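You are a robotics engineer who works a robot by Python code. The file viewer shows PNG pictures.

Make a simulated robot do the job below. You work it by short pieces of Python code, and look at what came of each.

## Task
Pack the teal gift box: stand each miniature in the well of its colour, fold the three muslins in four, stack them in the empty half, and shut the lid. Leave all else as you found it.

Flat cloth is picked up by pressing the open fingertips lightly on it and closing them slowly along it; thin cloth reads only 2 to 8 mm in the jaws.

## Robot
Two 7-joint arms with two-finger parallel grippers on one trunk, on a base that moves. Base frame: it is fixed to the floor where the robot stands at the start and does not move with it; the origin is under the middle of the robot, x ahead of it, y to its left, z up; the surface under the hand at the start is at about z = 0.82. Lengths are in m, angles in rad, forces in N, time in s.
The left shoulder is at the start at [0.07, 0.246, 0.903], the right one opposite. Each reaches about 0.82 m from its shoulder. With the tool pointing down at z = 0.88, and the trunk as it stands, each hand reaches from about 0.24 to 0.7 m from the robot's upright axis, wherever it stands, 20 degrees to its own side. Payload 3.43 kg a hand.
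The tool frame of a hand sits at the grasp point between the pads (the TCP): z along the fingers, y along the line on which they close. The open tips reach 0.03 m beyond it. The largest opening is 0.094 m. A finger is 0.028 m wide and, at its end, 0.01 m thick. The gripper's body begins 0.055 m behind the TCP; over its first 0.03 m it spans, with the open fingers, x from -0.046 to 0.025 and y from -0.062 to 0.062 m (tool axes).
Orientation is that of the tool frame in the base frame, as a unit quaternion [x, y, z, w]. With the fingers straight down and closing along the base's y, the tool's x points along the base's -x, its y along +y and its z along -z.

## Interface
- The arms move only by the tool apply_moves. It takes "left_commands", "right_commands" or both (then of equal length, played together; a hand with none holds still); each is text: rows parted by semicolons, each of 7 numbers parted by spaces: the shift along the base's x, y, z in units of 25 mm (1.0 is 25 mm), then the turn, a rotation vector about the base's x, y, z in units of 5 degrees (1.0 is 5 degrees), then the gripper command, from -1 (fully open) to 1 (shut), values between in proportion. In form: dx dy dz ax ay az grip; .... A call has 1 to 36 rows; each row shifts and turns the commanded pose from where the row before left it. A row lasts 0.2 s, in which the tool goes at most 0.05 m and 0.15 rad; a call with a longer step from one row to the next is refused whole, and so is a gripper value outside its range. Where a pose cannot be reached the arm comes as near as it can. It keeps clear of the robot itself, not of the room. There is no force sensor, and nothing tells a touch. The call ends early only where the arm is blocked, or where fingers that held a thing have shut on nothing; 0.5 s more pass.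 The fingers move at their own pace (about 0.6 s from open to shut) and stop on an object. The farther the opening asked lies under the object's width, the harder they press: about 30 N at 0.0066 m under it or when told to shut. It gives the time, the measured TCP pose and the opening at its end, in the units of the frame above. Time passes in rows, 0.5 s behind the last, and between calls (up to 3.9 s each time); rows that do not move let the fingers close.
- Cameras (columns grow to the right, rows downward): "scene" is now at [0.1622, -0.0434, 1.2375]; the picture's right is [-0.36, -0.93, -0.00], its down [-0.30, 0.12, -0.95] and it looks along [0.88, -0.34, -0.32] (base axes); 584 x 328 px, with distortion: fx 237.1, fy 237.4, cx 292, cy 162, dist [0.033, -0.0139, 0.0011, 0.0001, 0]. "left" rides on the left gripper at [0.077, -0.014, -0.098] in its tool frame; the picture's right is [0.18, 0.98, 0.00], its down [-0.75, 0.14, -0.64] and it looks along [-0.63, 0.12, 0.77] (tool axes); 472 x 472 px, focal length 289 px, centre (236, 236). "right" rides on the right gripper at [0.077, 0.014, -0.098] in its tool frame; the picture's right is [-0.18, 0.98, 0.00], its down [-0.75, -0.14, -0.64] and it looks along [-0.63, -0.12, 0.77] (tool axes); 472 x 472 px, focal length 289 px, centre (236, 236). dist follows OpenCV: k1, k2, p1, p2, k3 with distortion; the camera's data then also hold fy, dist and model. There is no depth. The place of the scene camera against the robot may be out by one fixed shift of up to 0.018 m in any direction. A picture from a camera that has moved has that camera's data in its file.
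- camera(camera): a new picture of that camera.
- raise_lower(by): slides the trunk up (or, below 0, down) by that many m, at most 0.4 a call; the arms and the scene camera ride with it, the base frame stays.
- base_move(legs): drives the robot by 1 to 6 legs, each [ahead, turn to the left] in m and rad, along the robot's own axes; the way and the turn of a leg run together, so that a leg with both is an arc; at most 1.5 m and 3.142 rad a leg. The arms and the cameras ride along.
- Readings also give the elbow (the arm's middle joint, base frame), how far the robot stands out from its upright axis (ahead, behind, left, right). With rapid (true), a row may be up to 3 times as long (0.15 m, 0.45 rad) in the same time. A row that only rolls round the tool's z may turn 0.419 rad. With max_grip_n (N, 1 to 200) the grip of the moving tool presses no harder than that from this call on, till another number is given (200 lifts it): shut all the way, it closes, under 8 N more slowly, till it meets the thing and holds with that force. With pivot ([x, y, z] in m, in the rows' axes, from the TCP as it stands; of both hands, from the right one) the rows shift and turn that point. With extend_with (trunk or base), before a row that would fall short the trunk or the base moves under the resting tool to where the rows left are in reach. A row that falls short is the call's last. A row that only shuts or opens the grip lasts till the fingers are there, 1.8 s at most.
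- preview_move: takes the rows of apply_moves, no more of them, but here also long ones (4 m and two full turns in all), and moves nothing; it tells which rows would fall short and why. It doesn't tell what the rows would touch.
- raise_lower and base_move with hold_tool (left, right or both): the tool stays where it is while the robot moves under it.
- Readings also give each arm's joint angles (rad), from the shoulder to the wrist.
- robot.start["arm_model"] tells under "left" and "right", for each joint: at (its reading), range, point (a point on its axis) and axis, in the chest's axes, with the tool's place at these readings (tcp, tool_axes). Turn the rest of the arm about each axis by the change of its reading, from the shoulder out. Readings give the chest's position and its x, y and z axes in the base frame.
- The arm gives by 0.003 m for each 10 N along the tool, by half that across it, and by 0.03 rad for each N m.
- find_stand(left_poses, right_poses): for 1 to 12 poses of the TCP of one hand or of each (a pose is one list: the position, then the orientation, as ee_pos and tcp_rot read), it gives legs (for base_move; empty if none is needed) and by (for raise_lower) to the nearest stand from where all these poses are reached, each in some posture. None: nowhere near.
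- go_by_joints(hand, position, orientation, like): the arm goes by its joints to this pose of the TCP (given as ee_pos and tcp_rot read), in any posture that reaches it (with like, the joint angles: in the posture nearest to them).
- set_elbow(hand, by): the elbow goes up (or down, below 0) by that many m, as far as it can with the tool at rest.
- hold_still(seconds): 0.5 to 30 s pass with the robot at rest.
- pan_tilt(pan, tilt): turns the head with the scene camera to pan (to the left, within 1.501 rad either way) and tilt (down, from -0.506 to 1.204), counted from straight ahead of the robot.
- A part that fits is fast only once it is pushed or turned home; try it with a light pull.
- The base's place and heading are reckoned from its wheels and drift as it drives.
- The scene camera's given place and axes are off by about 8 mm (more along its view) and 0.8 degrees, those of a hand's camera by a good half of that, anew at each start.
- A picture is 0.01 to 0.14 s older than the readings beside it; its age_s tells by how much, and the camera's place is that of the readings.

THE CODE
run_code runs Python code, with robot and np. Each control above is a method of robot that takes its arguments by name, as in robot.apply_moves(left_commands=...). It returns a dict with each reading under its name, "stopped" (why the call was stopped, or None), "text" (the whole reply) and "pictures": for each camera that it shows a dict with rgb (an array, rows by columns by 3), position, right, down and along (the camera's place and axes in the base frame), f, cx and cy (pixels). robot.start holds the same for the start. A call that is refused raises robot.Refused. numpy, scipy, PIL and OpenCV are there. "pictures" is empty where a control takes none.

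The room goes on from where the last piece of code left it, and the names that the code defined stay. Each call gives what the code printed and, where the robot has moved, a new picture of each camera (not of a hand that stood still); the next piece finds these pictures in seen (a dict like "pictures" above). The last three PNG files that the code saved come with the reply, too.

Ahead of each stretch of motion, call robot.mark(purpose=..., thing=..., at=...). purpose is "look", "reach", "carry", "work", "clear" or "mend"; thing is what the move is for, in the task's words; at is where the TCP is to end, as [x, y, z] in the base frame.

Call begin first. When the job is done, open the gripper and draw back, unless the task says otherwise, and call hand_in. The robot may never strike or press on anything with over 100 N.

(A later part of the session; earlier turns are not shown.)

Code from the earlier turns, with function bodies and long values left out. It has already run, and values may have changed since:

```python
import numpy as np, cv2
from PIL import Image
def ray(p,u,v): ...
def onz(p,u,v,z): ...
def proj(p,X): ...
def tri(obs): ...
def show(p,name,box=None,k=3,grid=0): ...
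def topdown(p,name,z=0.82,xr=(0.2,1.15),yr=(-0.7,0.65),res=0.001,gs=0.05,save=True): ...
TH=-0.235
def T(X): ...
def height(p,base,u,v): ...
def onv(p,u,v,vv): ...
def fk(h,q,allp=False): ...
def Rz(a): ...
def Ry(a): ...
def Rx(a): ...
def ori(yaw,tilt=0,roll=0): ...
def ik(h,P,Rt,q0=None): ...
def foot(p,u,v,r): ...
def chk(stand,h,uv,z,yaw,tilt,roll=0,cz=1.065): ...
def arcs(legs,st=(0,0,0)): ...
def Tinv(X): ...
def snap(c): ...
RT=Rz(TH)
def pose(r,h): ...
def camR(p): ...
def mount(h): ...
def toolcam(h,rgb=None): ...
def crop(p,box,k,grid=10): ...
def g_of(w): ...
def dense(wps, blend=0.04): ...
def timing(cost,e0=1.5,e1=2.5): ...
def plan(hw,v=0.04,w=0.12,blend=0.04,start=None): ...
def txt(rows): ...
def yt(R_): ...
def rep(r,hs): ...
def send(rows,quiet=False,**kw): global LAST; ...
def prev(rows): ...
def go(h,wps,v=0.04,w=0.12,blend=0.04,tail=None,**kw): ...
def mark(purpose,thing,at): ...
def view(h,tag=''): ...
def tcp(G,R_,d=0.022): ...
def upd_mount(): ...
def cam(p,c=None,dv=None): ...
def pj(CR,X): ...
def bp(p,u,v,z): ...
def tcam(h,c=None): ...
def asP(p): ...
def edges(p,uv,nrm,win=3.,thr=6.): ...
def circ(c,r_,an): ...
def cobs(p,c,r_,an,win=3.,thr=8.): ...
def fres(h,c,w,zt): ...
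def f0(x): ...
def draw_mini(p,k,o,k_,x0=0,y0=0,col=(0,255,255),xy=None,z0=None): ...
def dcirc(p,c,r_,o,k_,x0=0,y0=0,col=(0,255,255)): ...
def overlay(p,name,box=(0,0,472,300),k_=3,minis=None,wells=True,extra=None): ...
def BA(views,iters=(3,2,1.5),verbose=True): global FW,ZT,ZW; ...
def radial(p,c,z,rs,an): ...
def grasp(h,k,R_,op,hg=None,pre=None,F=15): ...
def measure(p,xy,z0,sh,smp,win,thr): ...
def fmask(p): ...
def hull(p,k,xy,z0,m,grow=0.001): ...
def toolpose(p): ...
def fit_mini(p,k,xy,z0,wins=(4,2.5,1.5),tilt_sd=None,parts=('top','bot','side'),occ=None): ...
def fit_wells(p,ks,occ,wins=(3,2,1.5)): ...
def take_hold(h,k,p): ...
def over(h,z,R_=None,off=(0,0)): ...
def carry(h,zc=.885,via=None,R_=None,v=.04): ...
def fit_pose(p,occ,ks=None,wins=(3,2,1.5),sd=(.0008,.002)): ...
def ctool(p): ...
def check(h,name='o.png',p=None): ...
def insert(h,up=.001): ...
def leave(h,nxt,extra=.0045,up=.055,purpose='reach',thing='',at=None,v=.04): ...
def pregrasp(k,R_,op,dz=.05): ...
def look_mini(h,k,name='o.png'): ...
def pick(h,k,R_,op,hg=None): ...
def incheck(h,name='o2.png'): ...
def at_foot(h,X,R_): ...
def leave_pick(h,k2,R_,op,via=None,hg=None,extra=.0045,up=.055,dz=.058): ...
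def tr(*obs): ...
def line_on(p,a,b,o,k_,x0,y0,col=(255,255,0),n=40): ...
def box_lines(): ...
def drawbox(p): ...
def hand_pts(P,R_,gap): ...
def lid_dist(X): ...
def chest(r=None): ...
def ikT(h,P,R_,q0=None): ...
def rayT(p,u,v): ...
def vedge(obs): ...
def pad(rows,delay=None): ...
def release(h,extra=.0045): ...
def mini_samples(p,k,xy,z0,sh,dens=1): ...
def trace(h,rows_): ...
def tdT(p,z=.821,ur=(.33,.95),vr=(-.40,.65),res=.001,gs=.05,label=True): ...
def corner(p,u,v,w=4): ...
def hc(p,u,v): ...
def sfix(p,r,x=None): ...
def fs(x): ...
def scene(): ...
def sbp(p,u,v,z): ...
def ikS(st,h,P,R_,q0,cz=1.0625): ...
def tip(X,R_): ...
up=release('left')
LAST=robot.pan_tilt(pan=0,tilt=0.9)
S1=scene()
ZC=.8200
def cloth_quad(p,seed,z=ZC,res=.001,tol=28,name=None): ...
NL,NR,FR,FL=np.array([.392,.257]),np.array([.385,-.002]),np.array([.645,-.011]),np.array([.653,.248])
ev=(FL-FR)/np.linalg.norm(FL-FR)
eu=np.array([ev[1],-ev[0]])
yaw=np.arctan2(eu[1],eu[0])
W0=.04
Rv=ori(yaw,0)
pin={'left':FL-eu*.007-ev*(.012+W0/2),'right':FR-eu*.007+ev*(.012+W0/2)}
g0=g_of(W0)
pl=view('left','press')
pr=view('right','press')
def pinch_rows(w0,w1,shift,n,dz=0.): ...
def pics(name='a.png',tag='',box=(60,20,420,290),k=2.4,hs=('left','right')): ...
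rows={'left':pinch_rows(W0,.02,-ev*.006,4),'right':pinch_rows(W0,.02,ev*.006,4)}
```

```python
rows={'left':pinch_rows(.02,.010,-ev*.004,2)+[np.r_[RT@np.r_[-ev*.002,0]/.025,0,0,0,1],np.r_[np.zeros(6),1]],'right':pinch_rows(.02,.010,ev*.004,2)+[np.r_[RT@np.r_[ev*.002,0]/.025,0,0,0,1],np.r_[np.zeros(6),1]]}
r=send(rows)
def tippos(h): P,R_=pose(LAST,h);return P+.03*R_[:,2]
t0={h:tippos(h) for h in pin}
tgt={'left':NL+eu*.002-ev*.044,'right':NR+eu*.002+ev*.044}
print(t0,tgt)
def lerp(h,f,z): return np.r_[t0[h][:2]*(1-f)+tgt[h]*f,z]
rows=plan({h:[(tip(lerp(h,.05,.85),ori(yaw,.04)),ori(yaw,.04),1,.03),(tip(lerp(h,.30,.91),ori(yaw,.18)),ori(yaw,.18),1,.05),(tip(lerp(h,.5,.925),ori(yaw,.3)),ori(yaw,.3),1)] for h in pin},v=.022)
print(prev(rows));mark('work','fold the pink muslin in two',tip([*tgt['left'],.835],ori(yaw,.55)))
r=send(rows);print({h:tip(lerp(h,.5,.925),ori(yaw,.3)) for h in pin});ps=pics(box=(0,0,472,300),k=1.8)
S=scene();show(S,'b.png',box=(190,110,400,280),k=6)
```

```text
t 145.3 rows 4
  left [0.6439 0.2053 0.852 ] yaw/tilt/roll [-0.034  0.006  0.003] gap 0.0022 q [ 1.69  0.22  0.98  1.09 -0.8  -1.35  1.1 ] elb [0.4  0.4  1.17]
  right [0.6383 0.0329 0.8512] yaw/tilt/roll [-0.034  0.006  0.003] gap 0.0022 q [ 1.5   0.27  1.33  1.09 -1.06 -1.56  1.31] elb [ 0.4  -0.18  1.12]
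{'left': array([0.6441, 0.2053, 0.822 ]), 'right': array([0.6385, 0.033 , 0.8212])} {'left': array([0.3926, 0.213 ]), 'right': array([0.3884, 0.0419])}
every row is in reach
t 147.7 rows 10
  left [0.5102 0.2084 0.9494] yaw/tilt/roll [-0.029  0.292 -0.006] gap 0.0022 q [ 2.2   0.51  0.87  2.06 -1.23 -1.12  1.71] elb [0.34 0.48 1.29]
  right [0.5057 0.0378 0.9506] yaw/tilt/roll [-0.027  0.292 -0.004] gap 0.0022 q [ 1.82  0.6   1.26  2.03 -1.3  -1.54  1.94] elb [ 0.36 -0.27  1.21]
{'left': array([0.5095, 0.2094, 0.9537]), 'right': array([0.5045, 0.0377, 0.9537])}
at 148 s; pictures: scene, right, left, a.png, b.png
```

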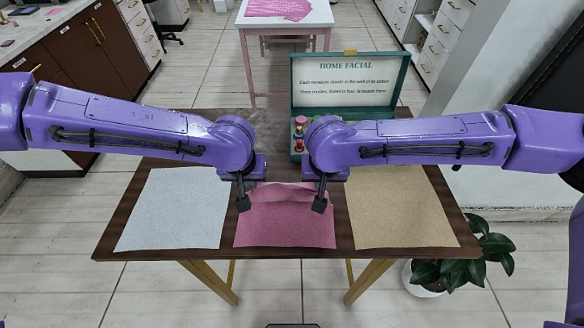

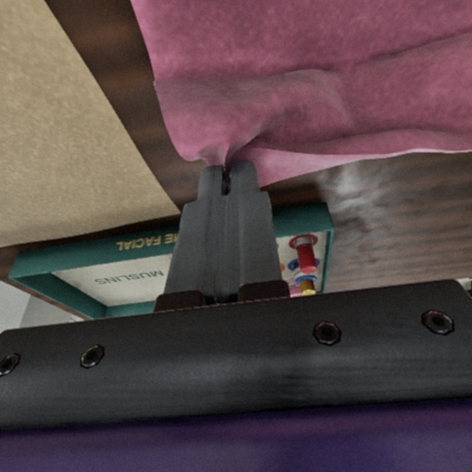

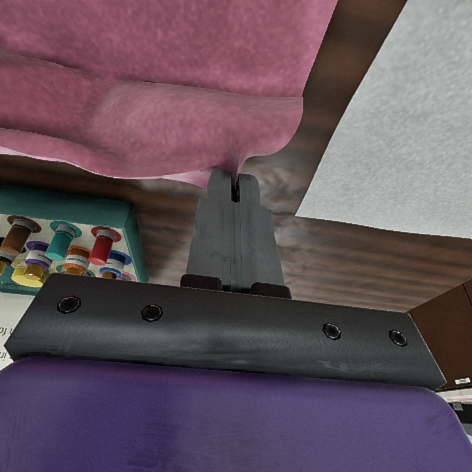

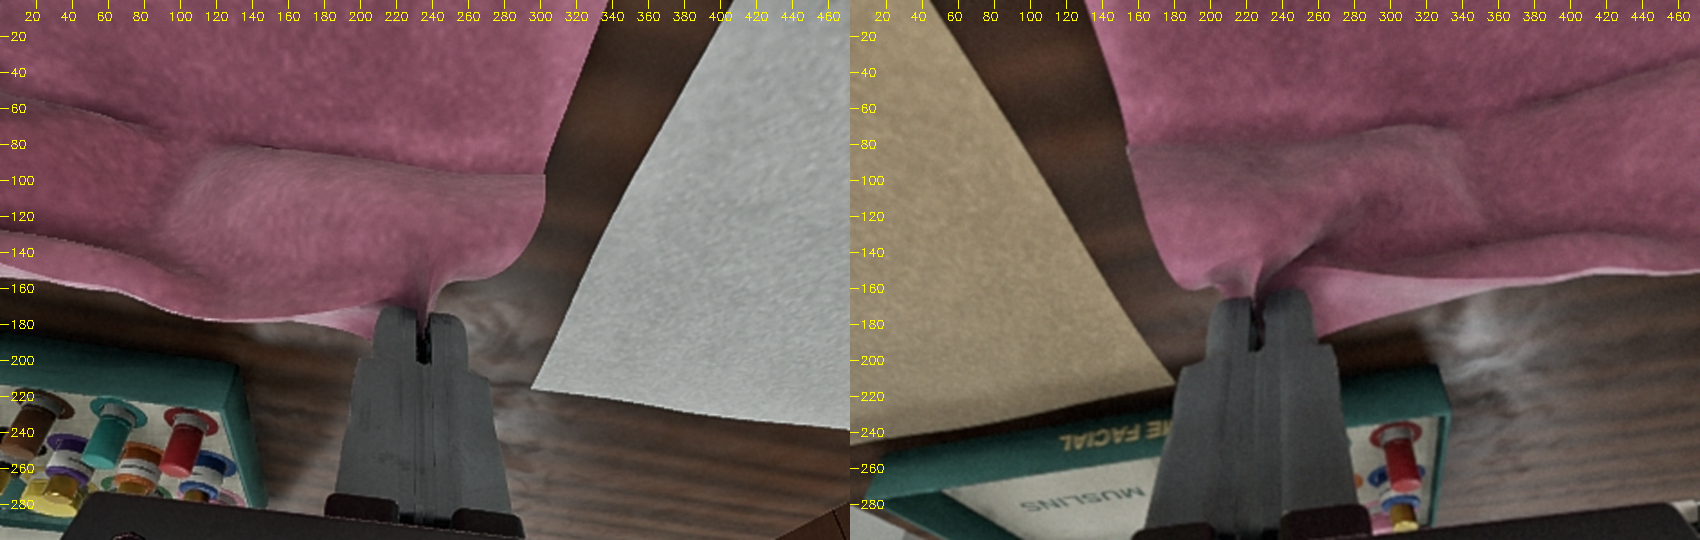

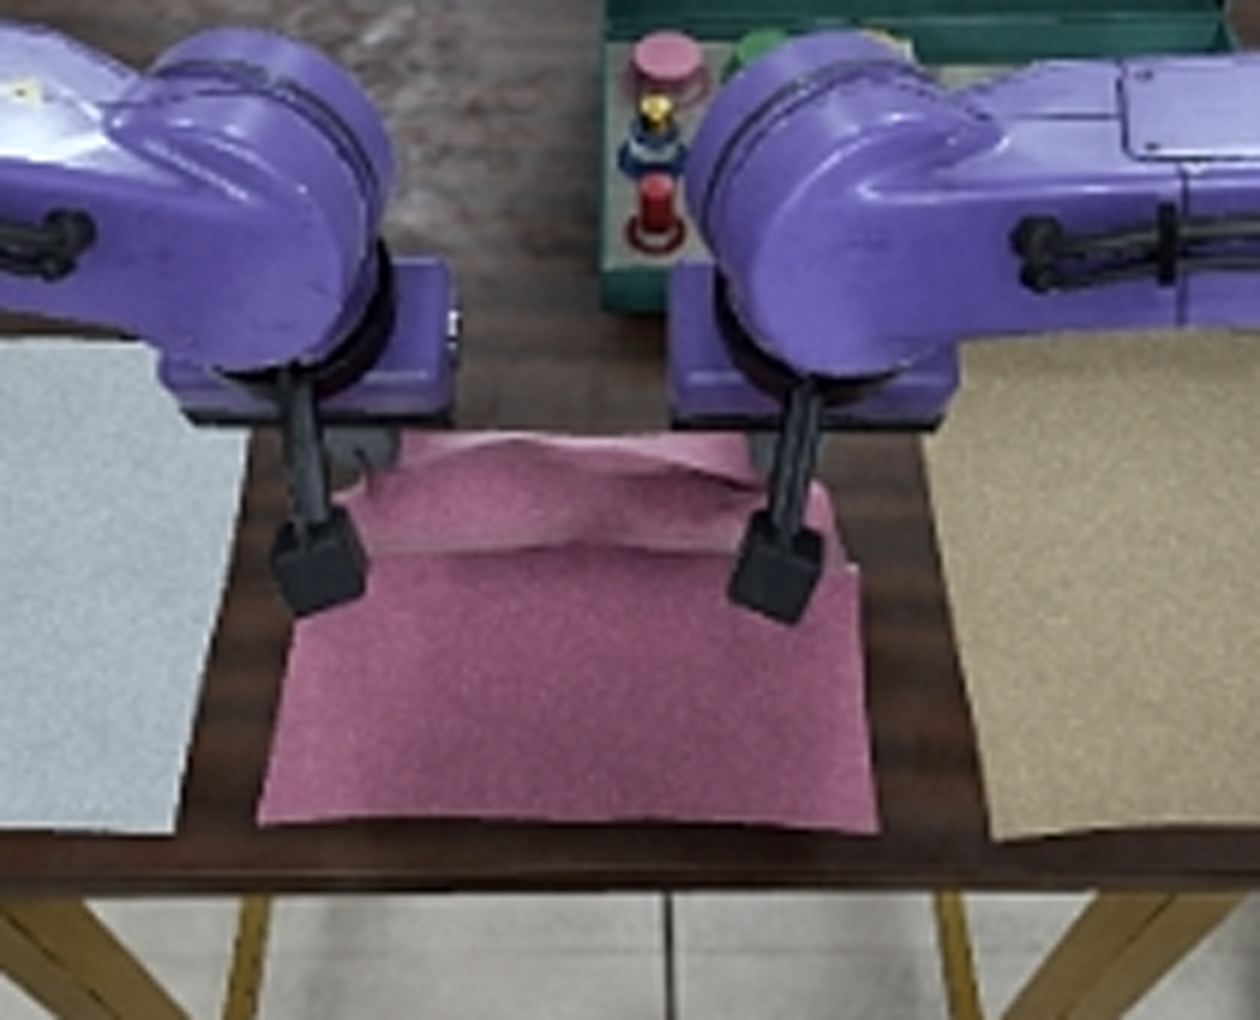

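```python
for tl in(.9,.8,.7,.6):
    Re=ori(yaw,tl);Rm=ori(yaw,(.3+tl)/2+.05)
    rows=plan({h:[(tip(lerp(h,.78,.905),Rm),Rm,1,.05),(tip(lerp(h,1.0,.85),Re),Re,1)] for h in pin},v=.022)
    pv=prev(rows);print(tl,pv[:400])
    if 'every row' in pv: break
```

```text
0.9 left hand would fall short: row 6, 7, 8, 9 (row 6: joint 4 at its end (1 is at the shoulder); short by 0.011 m and 0.035 rad; the last pose is in reach with the trunk moved by 0.05 m; with extend_with the robot looks for a place from which the rows are in reach)
right hand would fall short: row 9, 10 (row 9: the arm would meet the robot's body; short by 0.003 m and 0.017 rad; another posture of th
0.8 left hand would fall short: row 6, 7, 8, 9 (row 6: joint 4 at its end (1 is at the shoulder); short by 0.004 m and 0.017 rad; the last pose is in reach with the trunk moved by 0.05 m; with extend_with the robot looks for a place from which the rows are in reach)
0.7 left hand would fall short: row 7, 8, 9 (row 7: joint 4 at its end (1 is at the shoulder); short by 0.011 m and 0.017 rad; the last pose is in reach with the trunk moved by 0.05 m; with extend_with the robot looks for a place from which the rows are in reach)
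0.6 left hand would fall short: row 8, 9 (row 8: joint 4 at its end (1 is at the shoulder); short by 0.014 m and 0.017 rad; the last pose is in reach with the trunk moved by 0.05 m; with extend_with the robot looks for a place from which the rows are in reach)
at 148 s; pictures: scene
```

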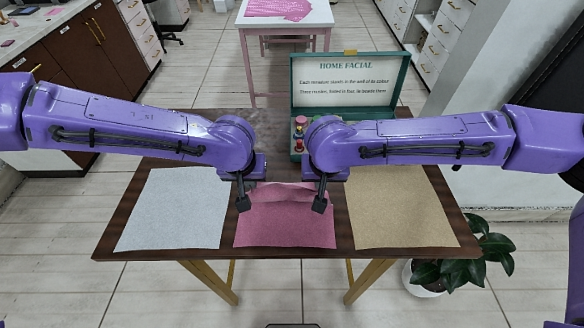

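```python
LAST=robot.raise_lower(by=0.07,hold_tool='both');print(LAST['stopped']);rep(LAST,pin)
for tl in(1.0,.9,.8,.7,.6):
    Re=ori(yaw,tl);Rm=ori(yaw,(.3+tl)/2+.05)
    rows=plan({h:[(tip(lerp(h,.78,.905),Rm),Rm,1,.05),(tip(lerp(h,1.0,.85),Re),Re,1)] for h in pin},v=.022)
    pv=prev(rows);print(tl,pv[:300])
    if 'every row' in pv: break
if 'every row' in pv:
    r=send(rows);ps=pics(box=(0,0,472,300),k=1.8)
    S=scene();show(S,'b.png',box=(190,130,400,300),k=6);print({h:tippos(h) for h in pin})
```

```text
None
  left [0.5099 0.2084 0.949 ] yaw/tilt/roll [-0.029  0.292 -0.006] gap 0.0022 q [ 2.05  0.45  0.8   2.02 -1.45 -1.02  1.8 ] elb [0.36 0.47 1.33]
  right [0.506  0.038  0.9497] yaw/tilt/roll [-0.027  0.29  -0.004] gap 0.0022 q [ 1.69  0.57  1.2   1.99 -1.5  -1.45  1.95] elb [ 0.37 -0.27  1.24]
1.0 every row is in reach
t 152.0 rows 10
  left [0.3674 0.214  0.8665] yaw/tilt/roll [-0.031  0.999  0.003] gap 0.0022 q [ 1.26  0.49  0.77  2.33 -2.52 -2.22  3.  ] elb [0.36 0.48 1.12]
  right [0.3627 0.0424 0.867 ] yaw/tilt/roll [-0.031  1.006  0.004] gap 0.0022 q [ 1.1   0.44  0.93  2.26 -2.43 -2.36  3.01] elb [ 0.35 -0.24  1.08]
{'left': array([0.3926, 0.2133, 0.8503]), 'right': array([0.388 , 0.0417, 0.8509])}
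at 152 s; pictures: scene, right, left, a.png, b.png
```

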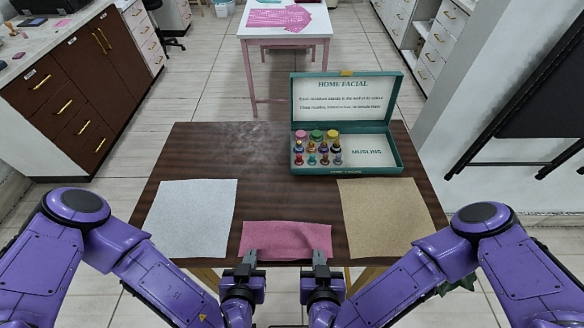

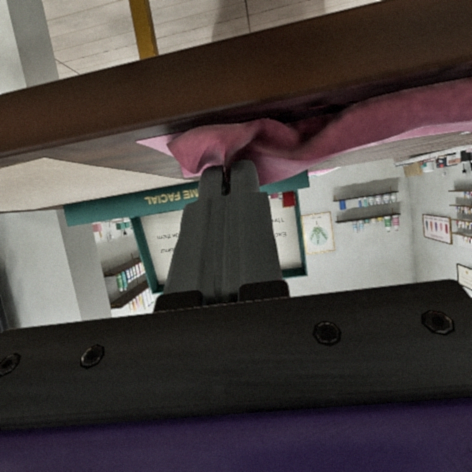

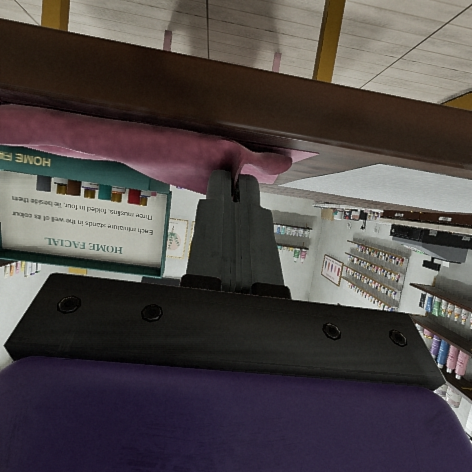

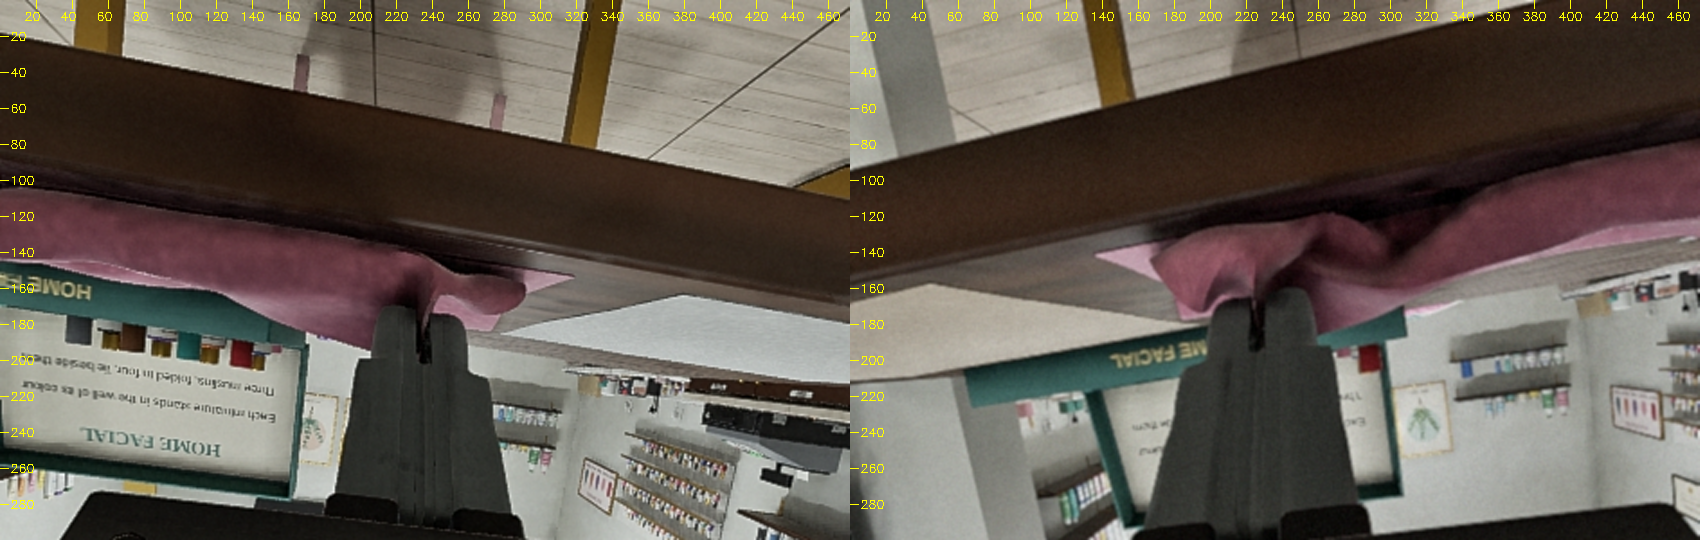

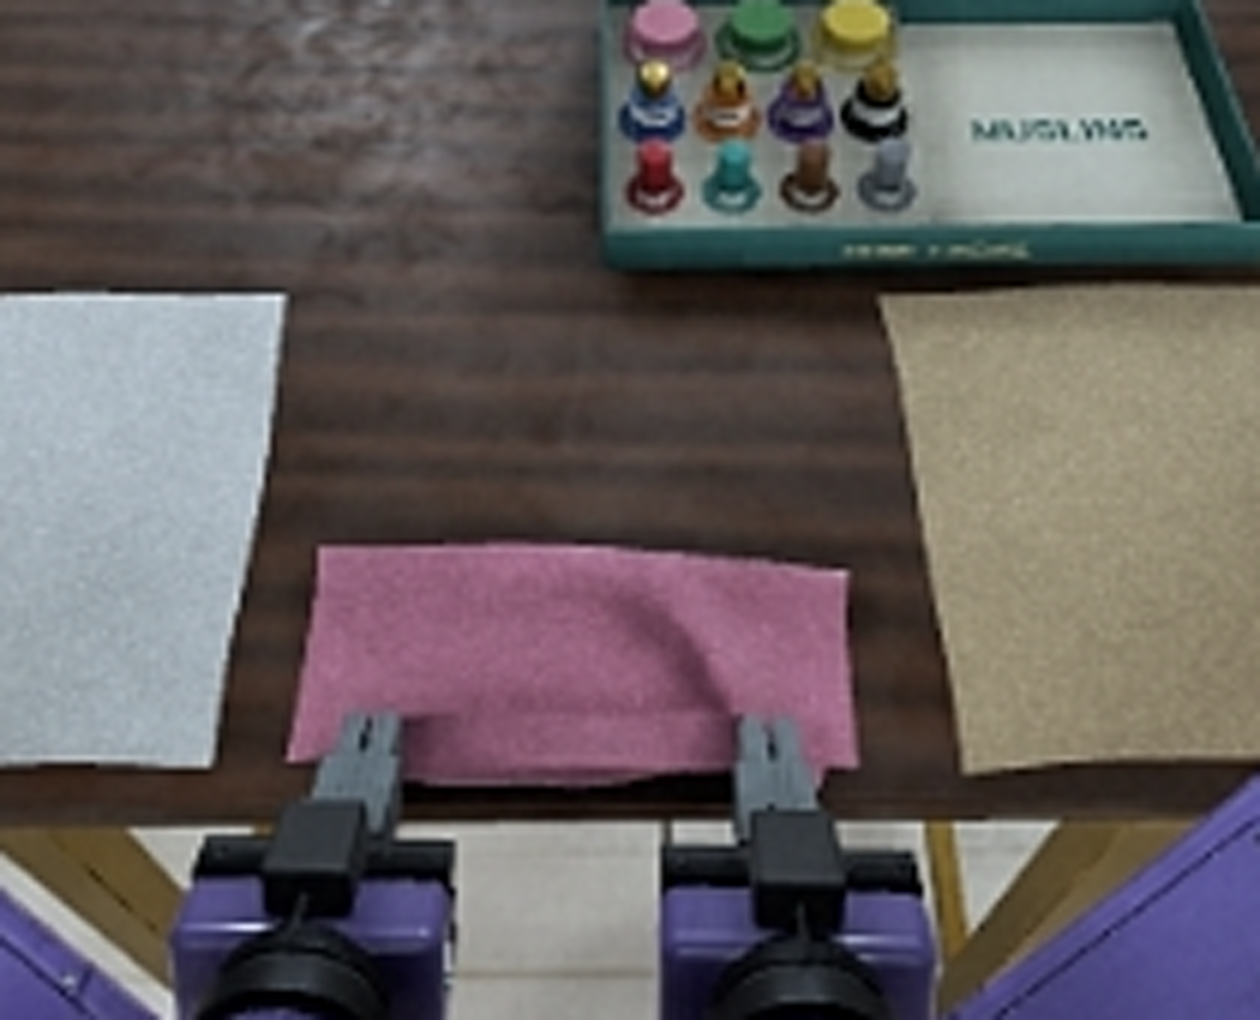

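```python
def td(name='b.png',ur=(.33,.70),vr=(-.1,.35),z=.823,res=.0004,p=None):
    p=p or scene();Image.fromarray(tdT(p,z,ur,vr,res)).save(name);return p
S=td()
```

```text
at 152 s; pictures: b.png
```

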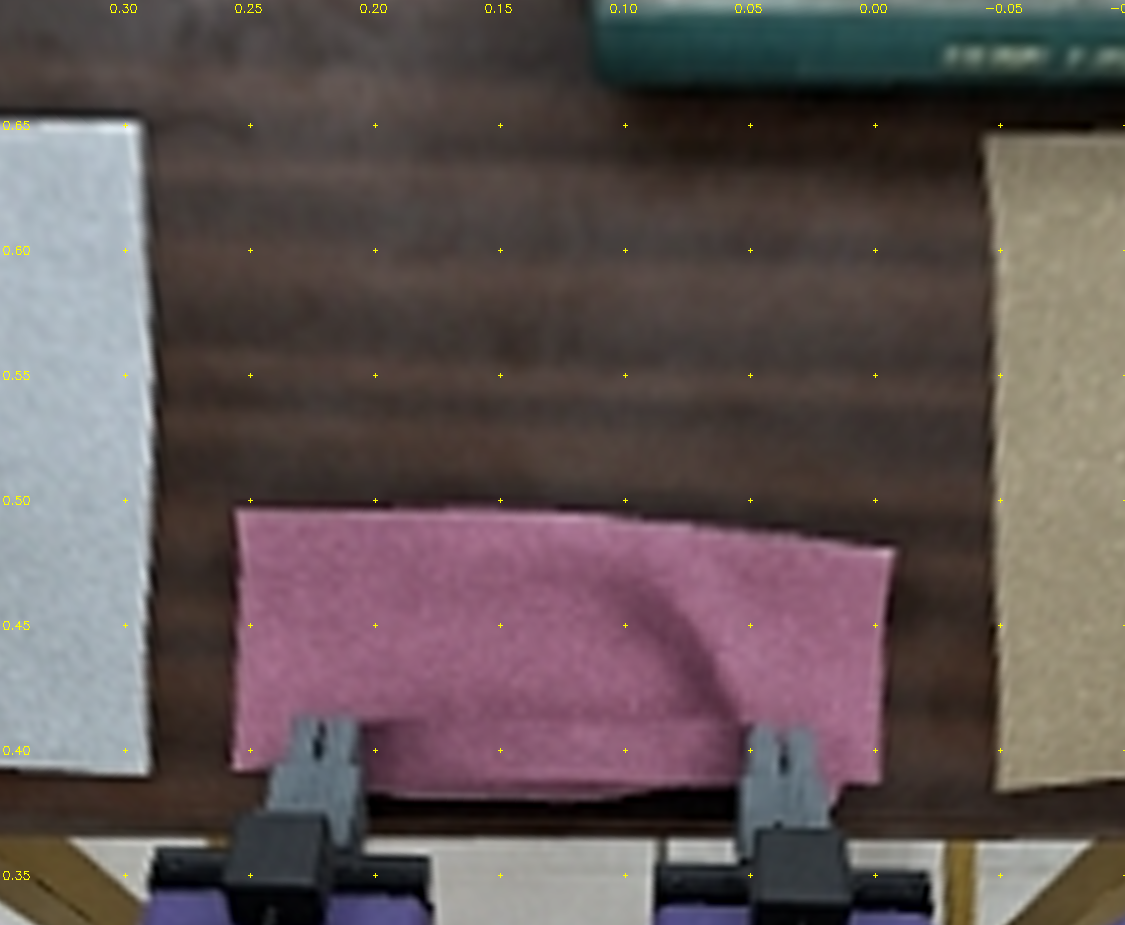

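```python
def uline(h,u,z):
    f=(t0[h][0]-u)/(t0[h][0]-tgt[h][0]);return lerp(h,f,z)
R1_=ori(yaw,.85);R2_=ori(yaw,.7)
rows=plan({h:[(tip(uline(h,.455+d,.905),R1_),R1_,1,.05),(tip(uline(h,.565+d,.925),R2_),R2_,1)] for h,d in(('left',0),('right',-.004))},v=.024)
pv=prev(rows);print(pv)
if 'every row' in pv:
    mark('mend','pink muslin: roll the fold back to the middle',tip(uline('left',.565,.925),R2_))
    r=send(rows);ps=pics(box=(0,0,472,300),k=1.8);S=td()
```

```text
every row is in reach
t 154.9 rows 11
  left [0.546  0.2078 0.9478] yaw/tilt/roll [-0.026  0.702 -0.001] gap 0.0022 q [ 1.78  0.58  0.96  2.09 -2.09 -1.31  2.2 ] elb [0.37 0.5  1.26]
  right [0.5418 0.0372 0.9479] yaw/tilt/roll [-0.034  0.703 -0.004] gap 0.0022 q [ 1.53  0.59  1.22  2.05 -2.05 -1.56  2.21] elb [ 0.37 -0.27  1.2 ]
at 156 s; pictures: scene, right, left, a.png, b.png
```

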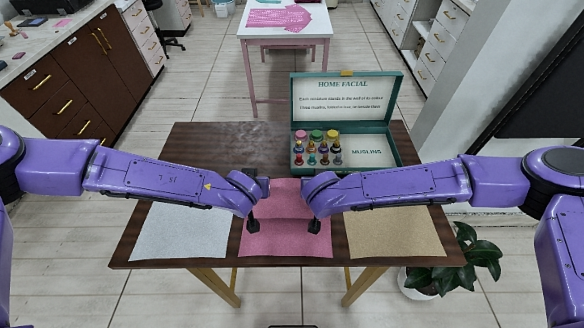

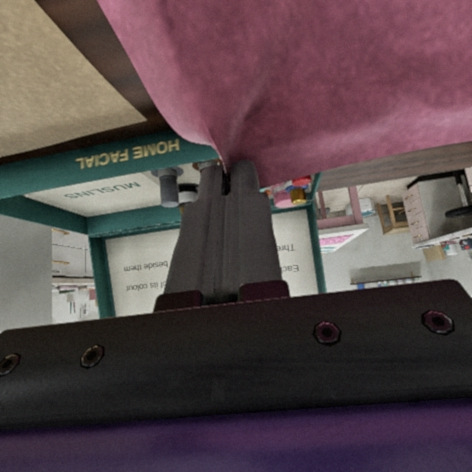

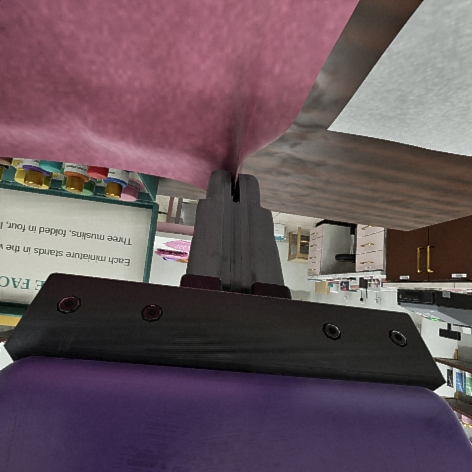

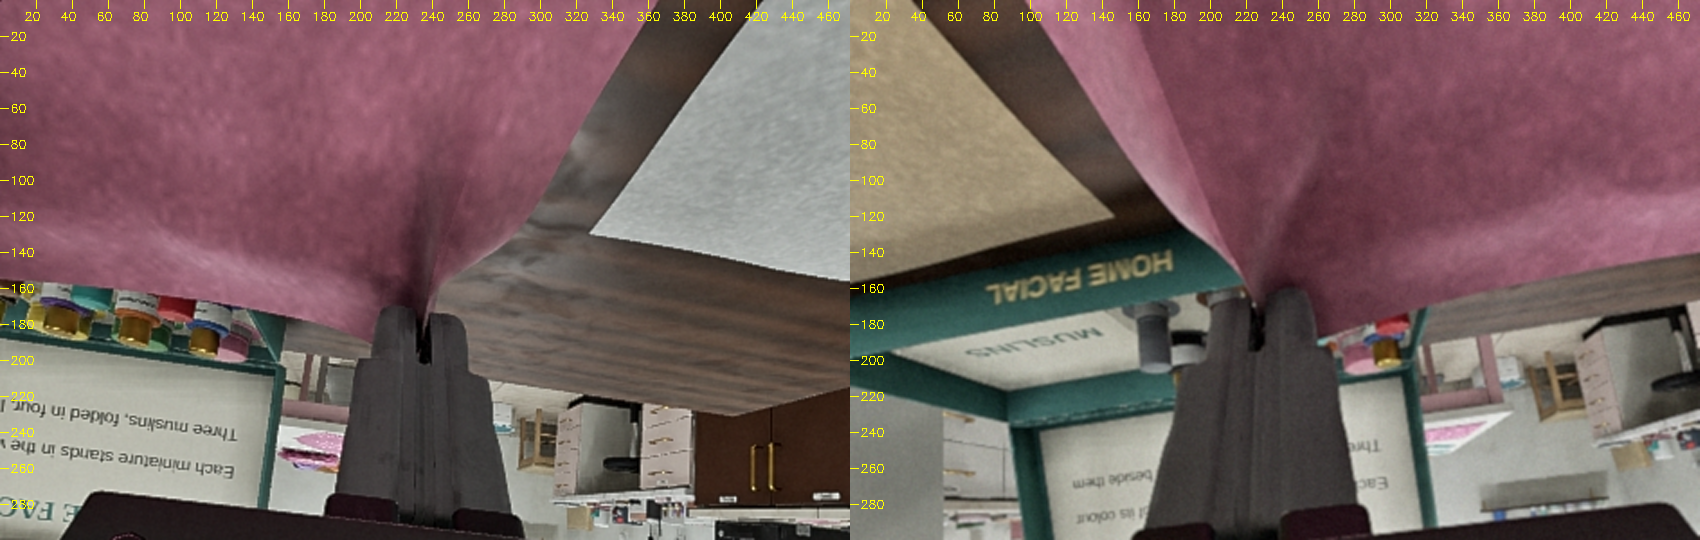

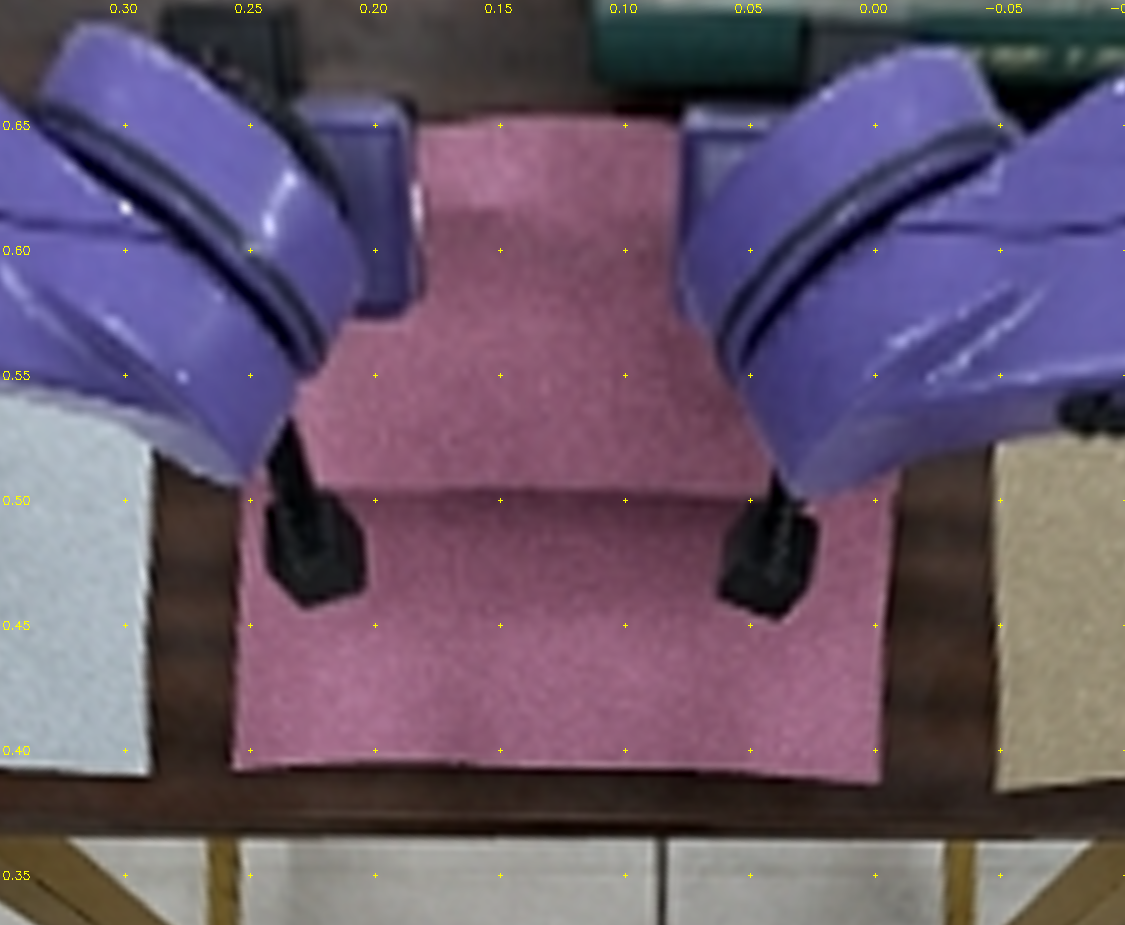

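```python
def W(h,u,z,tl,bl=.04):
    d=0 if h=='left' else -.005;R_=ori(yaw,tl);return (tip(uline(h,u+d,z),R_),R_,1,bl)
rows=plan({h:[W(h,.622,.885,.5)] for h in pin},v=.022);pv=prev(rows);print(pv)
if 'every row' in pv:
    r=send(rows);S=td('c.png')
    rows=plan({h:[W(h,.585,.922,.65),W(h,.53,.93,.85),W(h,.478,.898,1.05)] for h in pin},v=.022);pv=prev(rows);print(pv)
    if 'every row' in pv:
        mark('work','fold the pink muslin in two',W('left',.44,.87,1.2)[0])
        r=send(rows);ps=pics(box=(0,0,472,300),k=1.8);S=td()
```

```text
every row is in reach
t 157.6 rows 6
  left [0.6071 0.2068 0.912 ] yaw/tilt/roll [-0.033  0.5   -0.004] gap 0.0022 q [ 1.71  0.48  1.    1.72 -1.8  -1.08  1.78] elb [0.38 0.47 1.24]
  right [0.6023 0.0336 0.9114] yaw/tilt/roll [-0.031  0.493  0.003] gap 0.0022 q [ 1.49  0.51  1.27  1.7  -1.84 -1.33  1.82] elb [ 0.38 -0.25  1.19]
every row is in reach
t 160.1 rows 10
  left [0.4523 0.211  0.9127] yaw/tilt/roll [-0.03   1.048  0.003] gap 0.0022 q [ 1.52  0.53  0.82  2.3  -2.51 -1.93  2.81] elb [0.37 0.49 1.19]
  right [0.4471 0.0403 0.9129] yaw/tilt/roll [-0.028  1.05   0.002] gap 0.0022 q [ 1.3   0.52  1.02  2.24 -2.46 -2.09  2.76] elb [ 0.36 -0.25  1.14]
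at 160 s; pictures: scene, right, left, c.png, a.png, b.png
```

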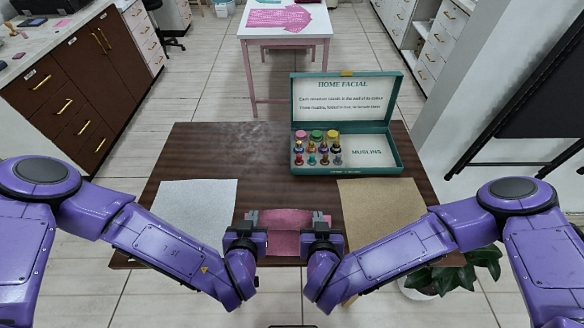

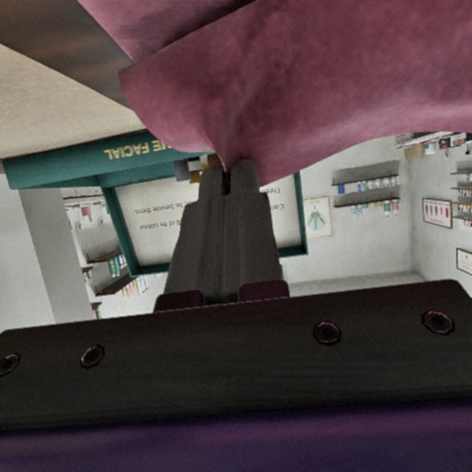

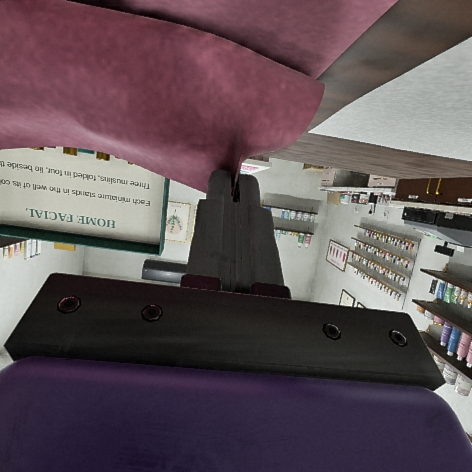

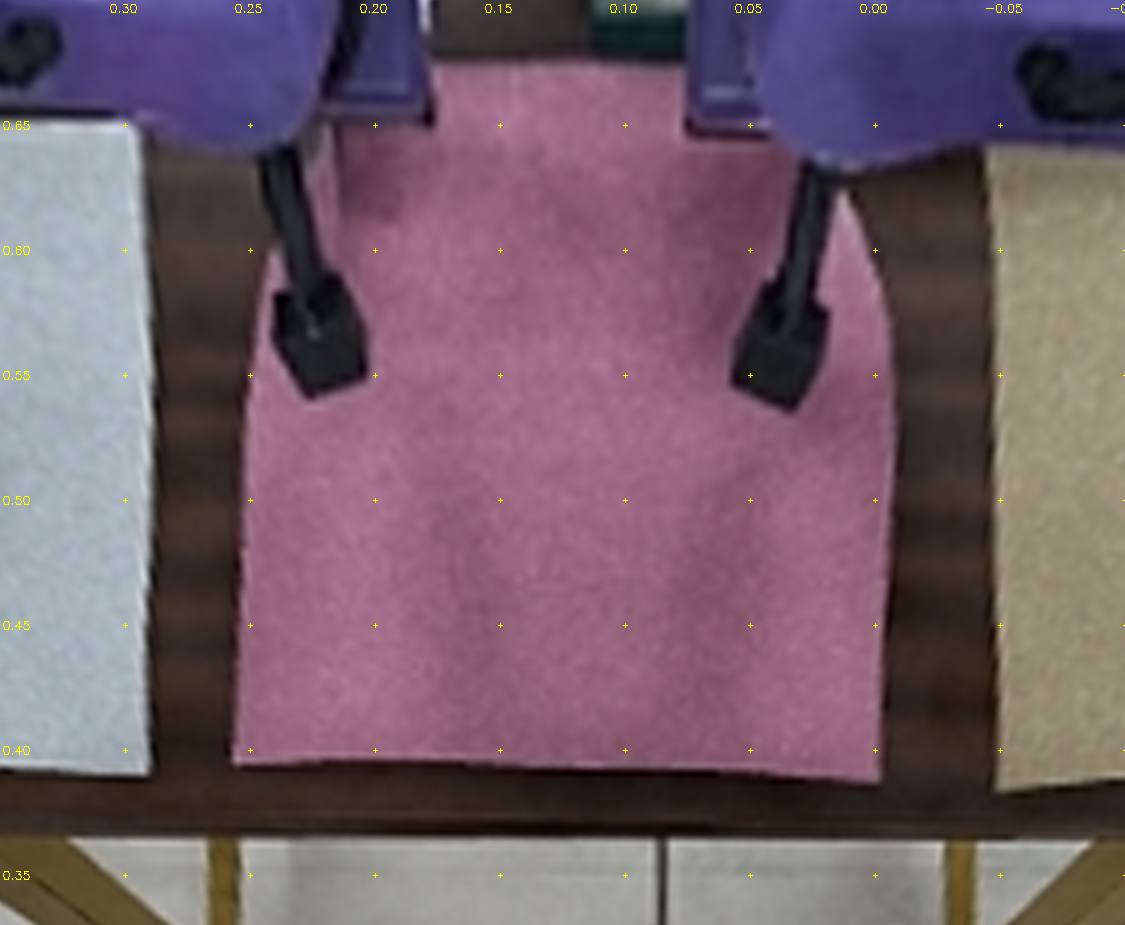

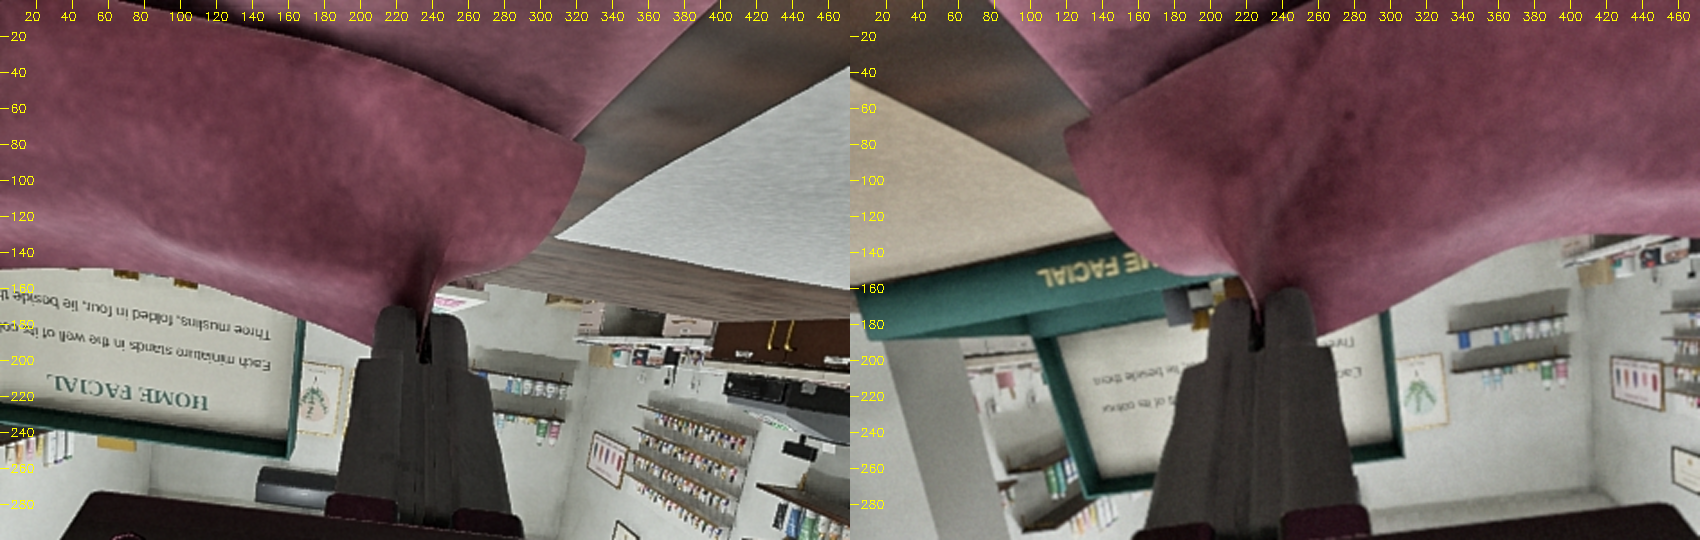

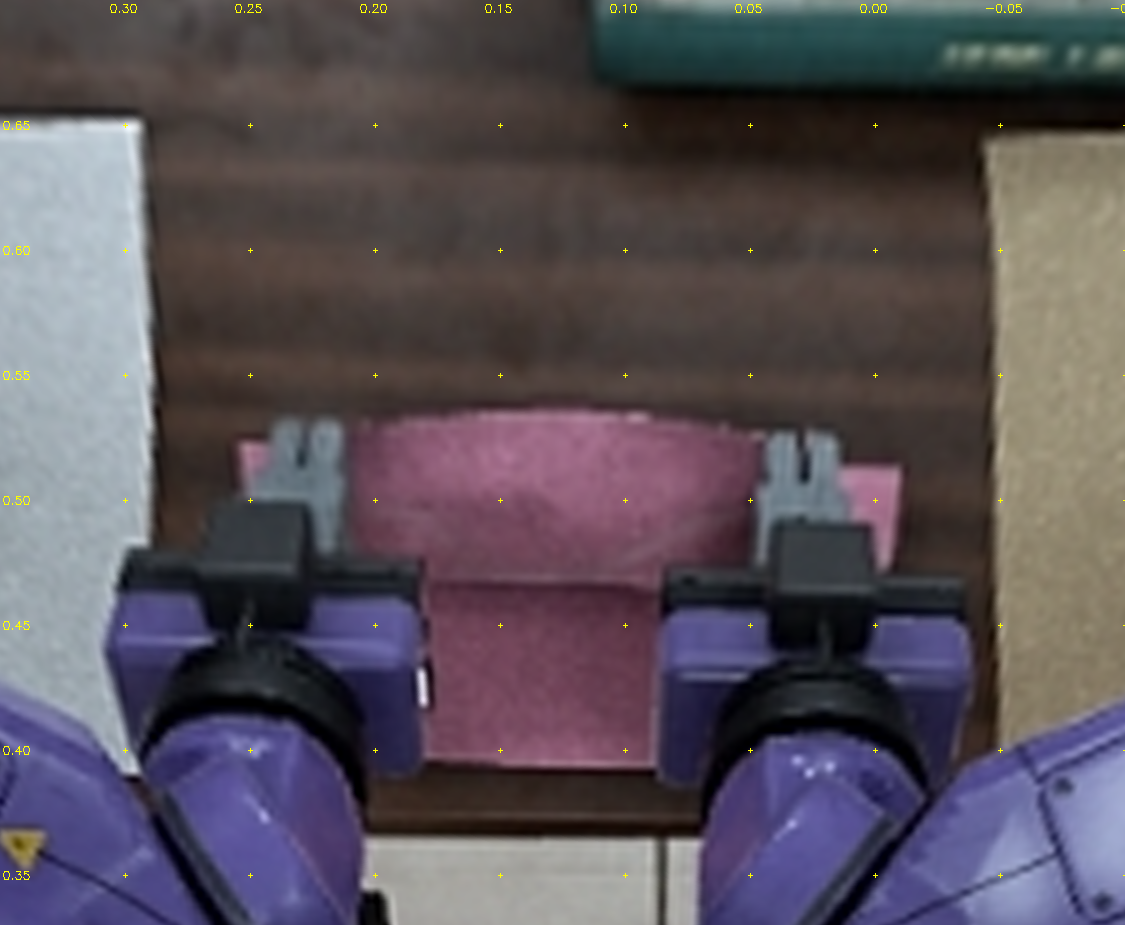

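```python
for tl in(1.5,1.4,1.3,1.2,1.1):
    rows=plan({h:[W(h,.44,.866,tl)] for h in pin},v=.016,w=.1);pv=prev(rows);print(tl,pv[:500])
    if 'every row' in pv: break
```

```text
1.5 left hand would fall short: row 5, 6 (row 5: joint 5, 7 at its end (1 is at the shoulder); short by 0.004 m and 0.035 rad; another posture of the arm reaches the last pose; with extend_with the robot looks for a place from which the rows are in reach)
right hand would fall short: row 6 (row 6: joint 5, 7 at its end (1 is at the shoulder); short by 0.004 m and 0.017 rad; another posture of the arm reaches the last pose; with extend_with the robot looks for a place from which the rows are in reach
1.4 left hand would fall short: row 6 (row 6: joint 5, 7 at its end (1 is at the shoulder); short by 0.004 m and 0.017 rad; another posture of the arm reaches the last pose; with extend_with the robot looks for a place from which the rows are in reach)
1.3 every row is in reach
at 160 s; pictures: scene
```

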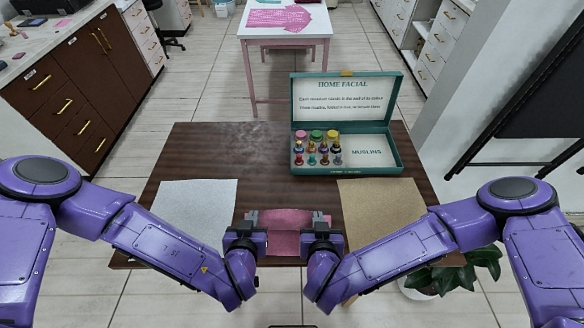

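```python
r=send(rows);ps=pics(box=(0,0,472,300),k=1.8);S=td()
```

```text
t 162.2 rows 6
  left [0.4113 0.2132 0.8739] yaw/tilt/roll [-0.032  1.3    0.004] gap 0.0022 q [ 1.16  0.51  0.8   2.16 -2.78 -2.31  3.01] elb [0.35 0.48 1.1 ]
  right [0.4062 0.0405 0.874 ] yaw/tilt/roll [-0.031  1.301 -0.002] gap 0.0022 q [ 1.04  0.44  0.93  2.1  -2.7  -2.42  3.  ] elb [ 0.34 -0.24  1.07]
at 163 s; pictures: scene, right, left, a.png, b.png
```

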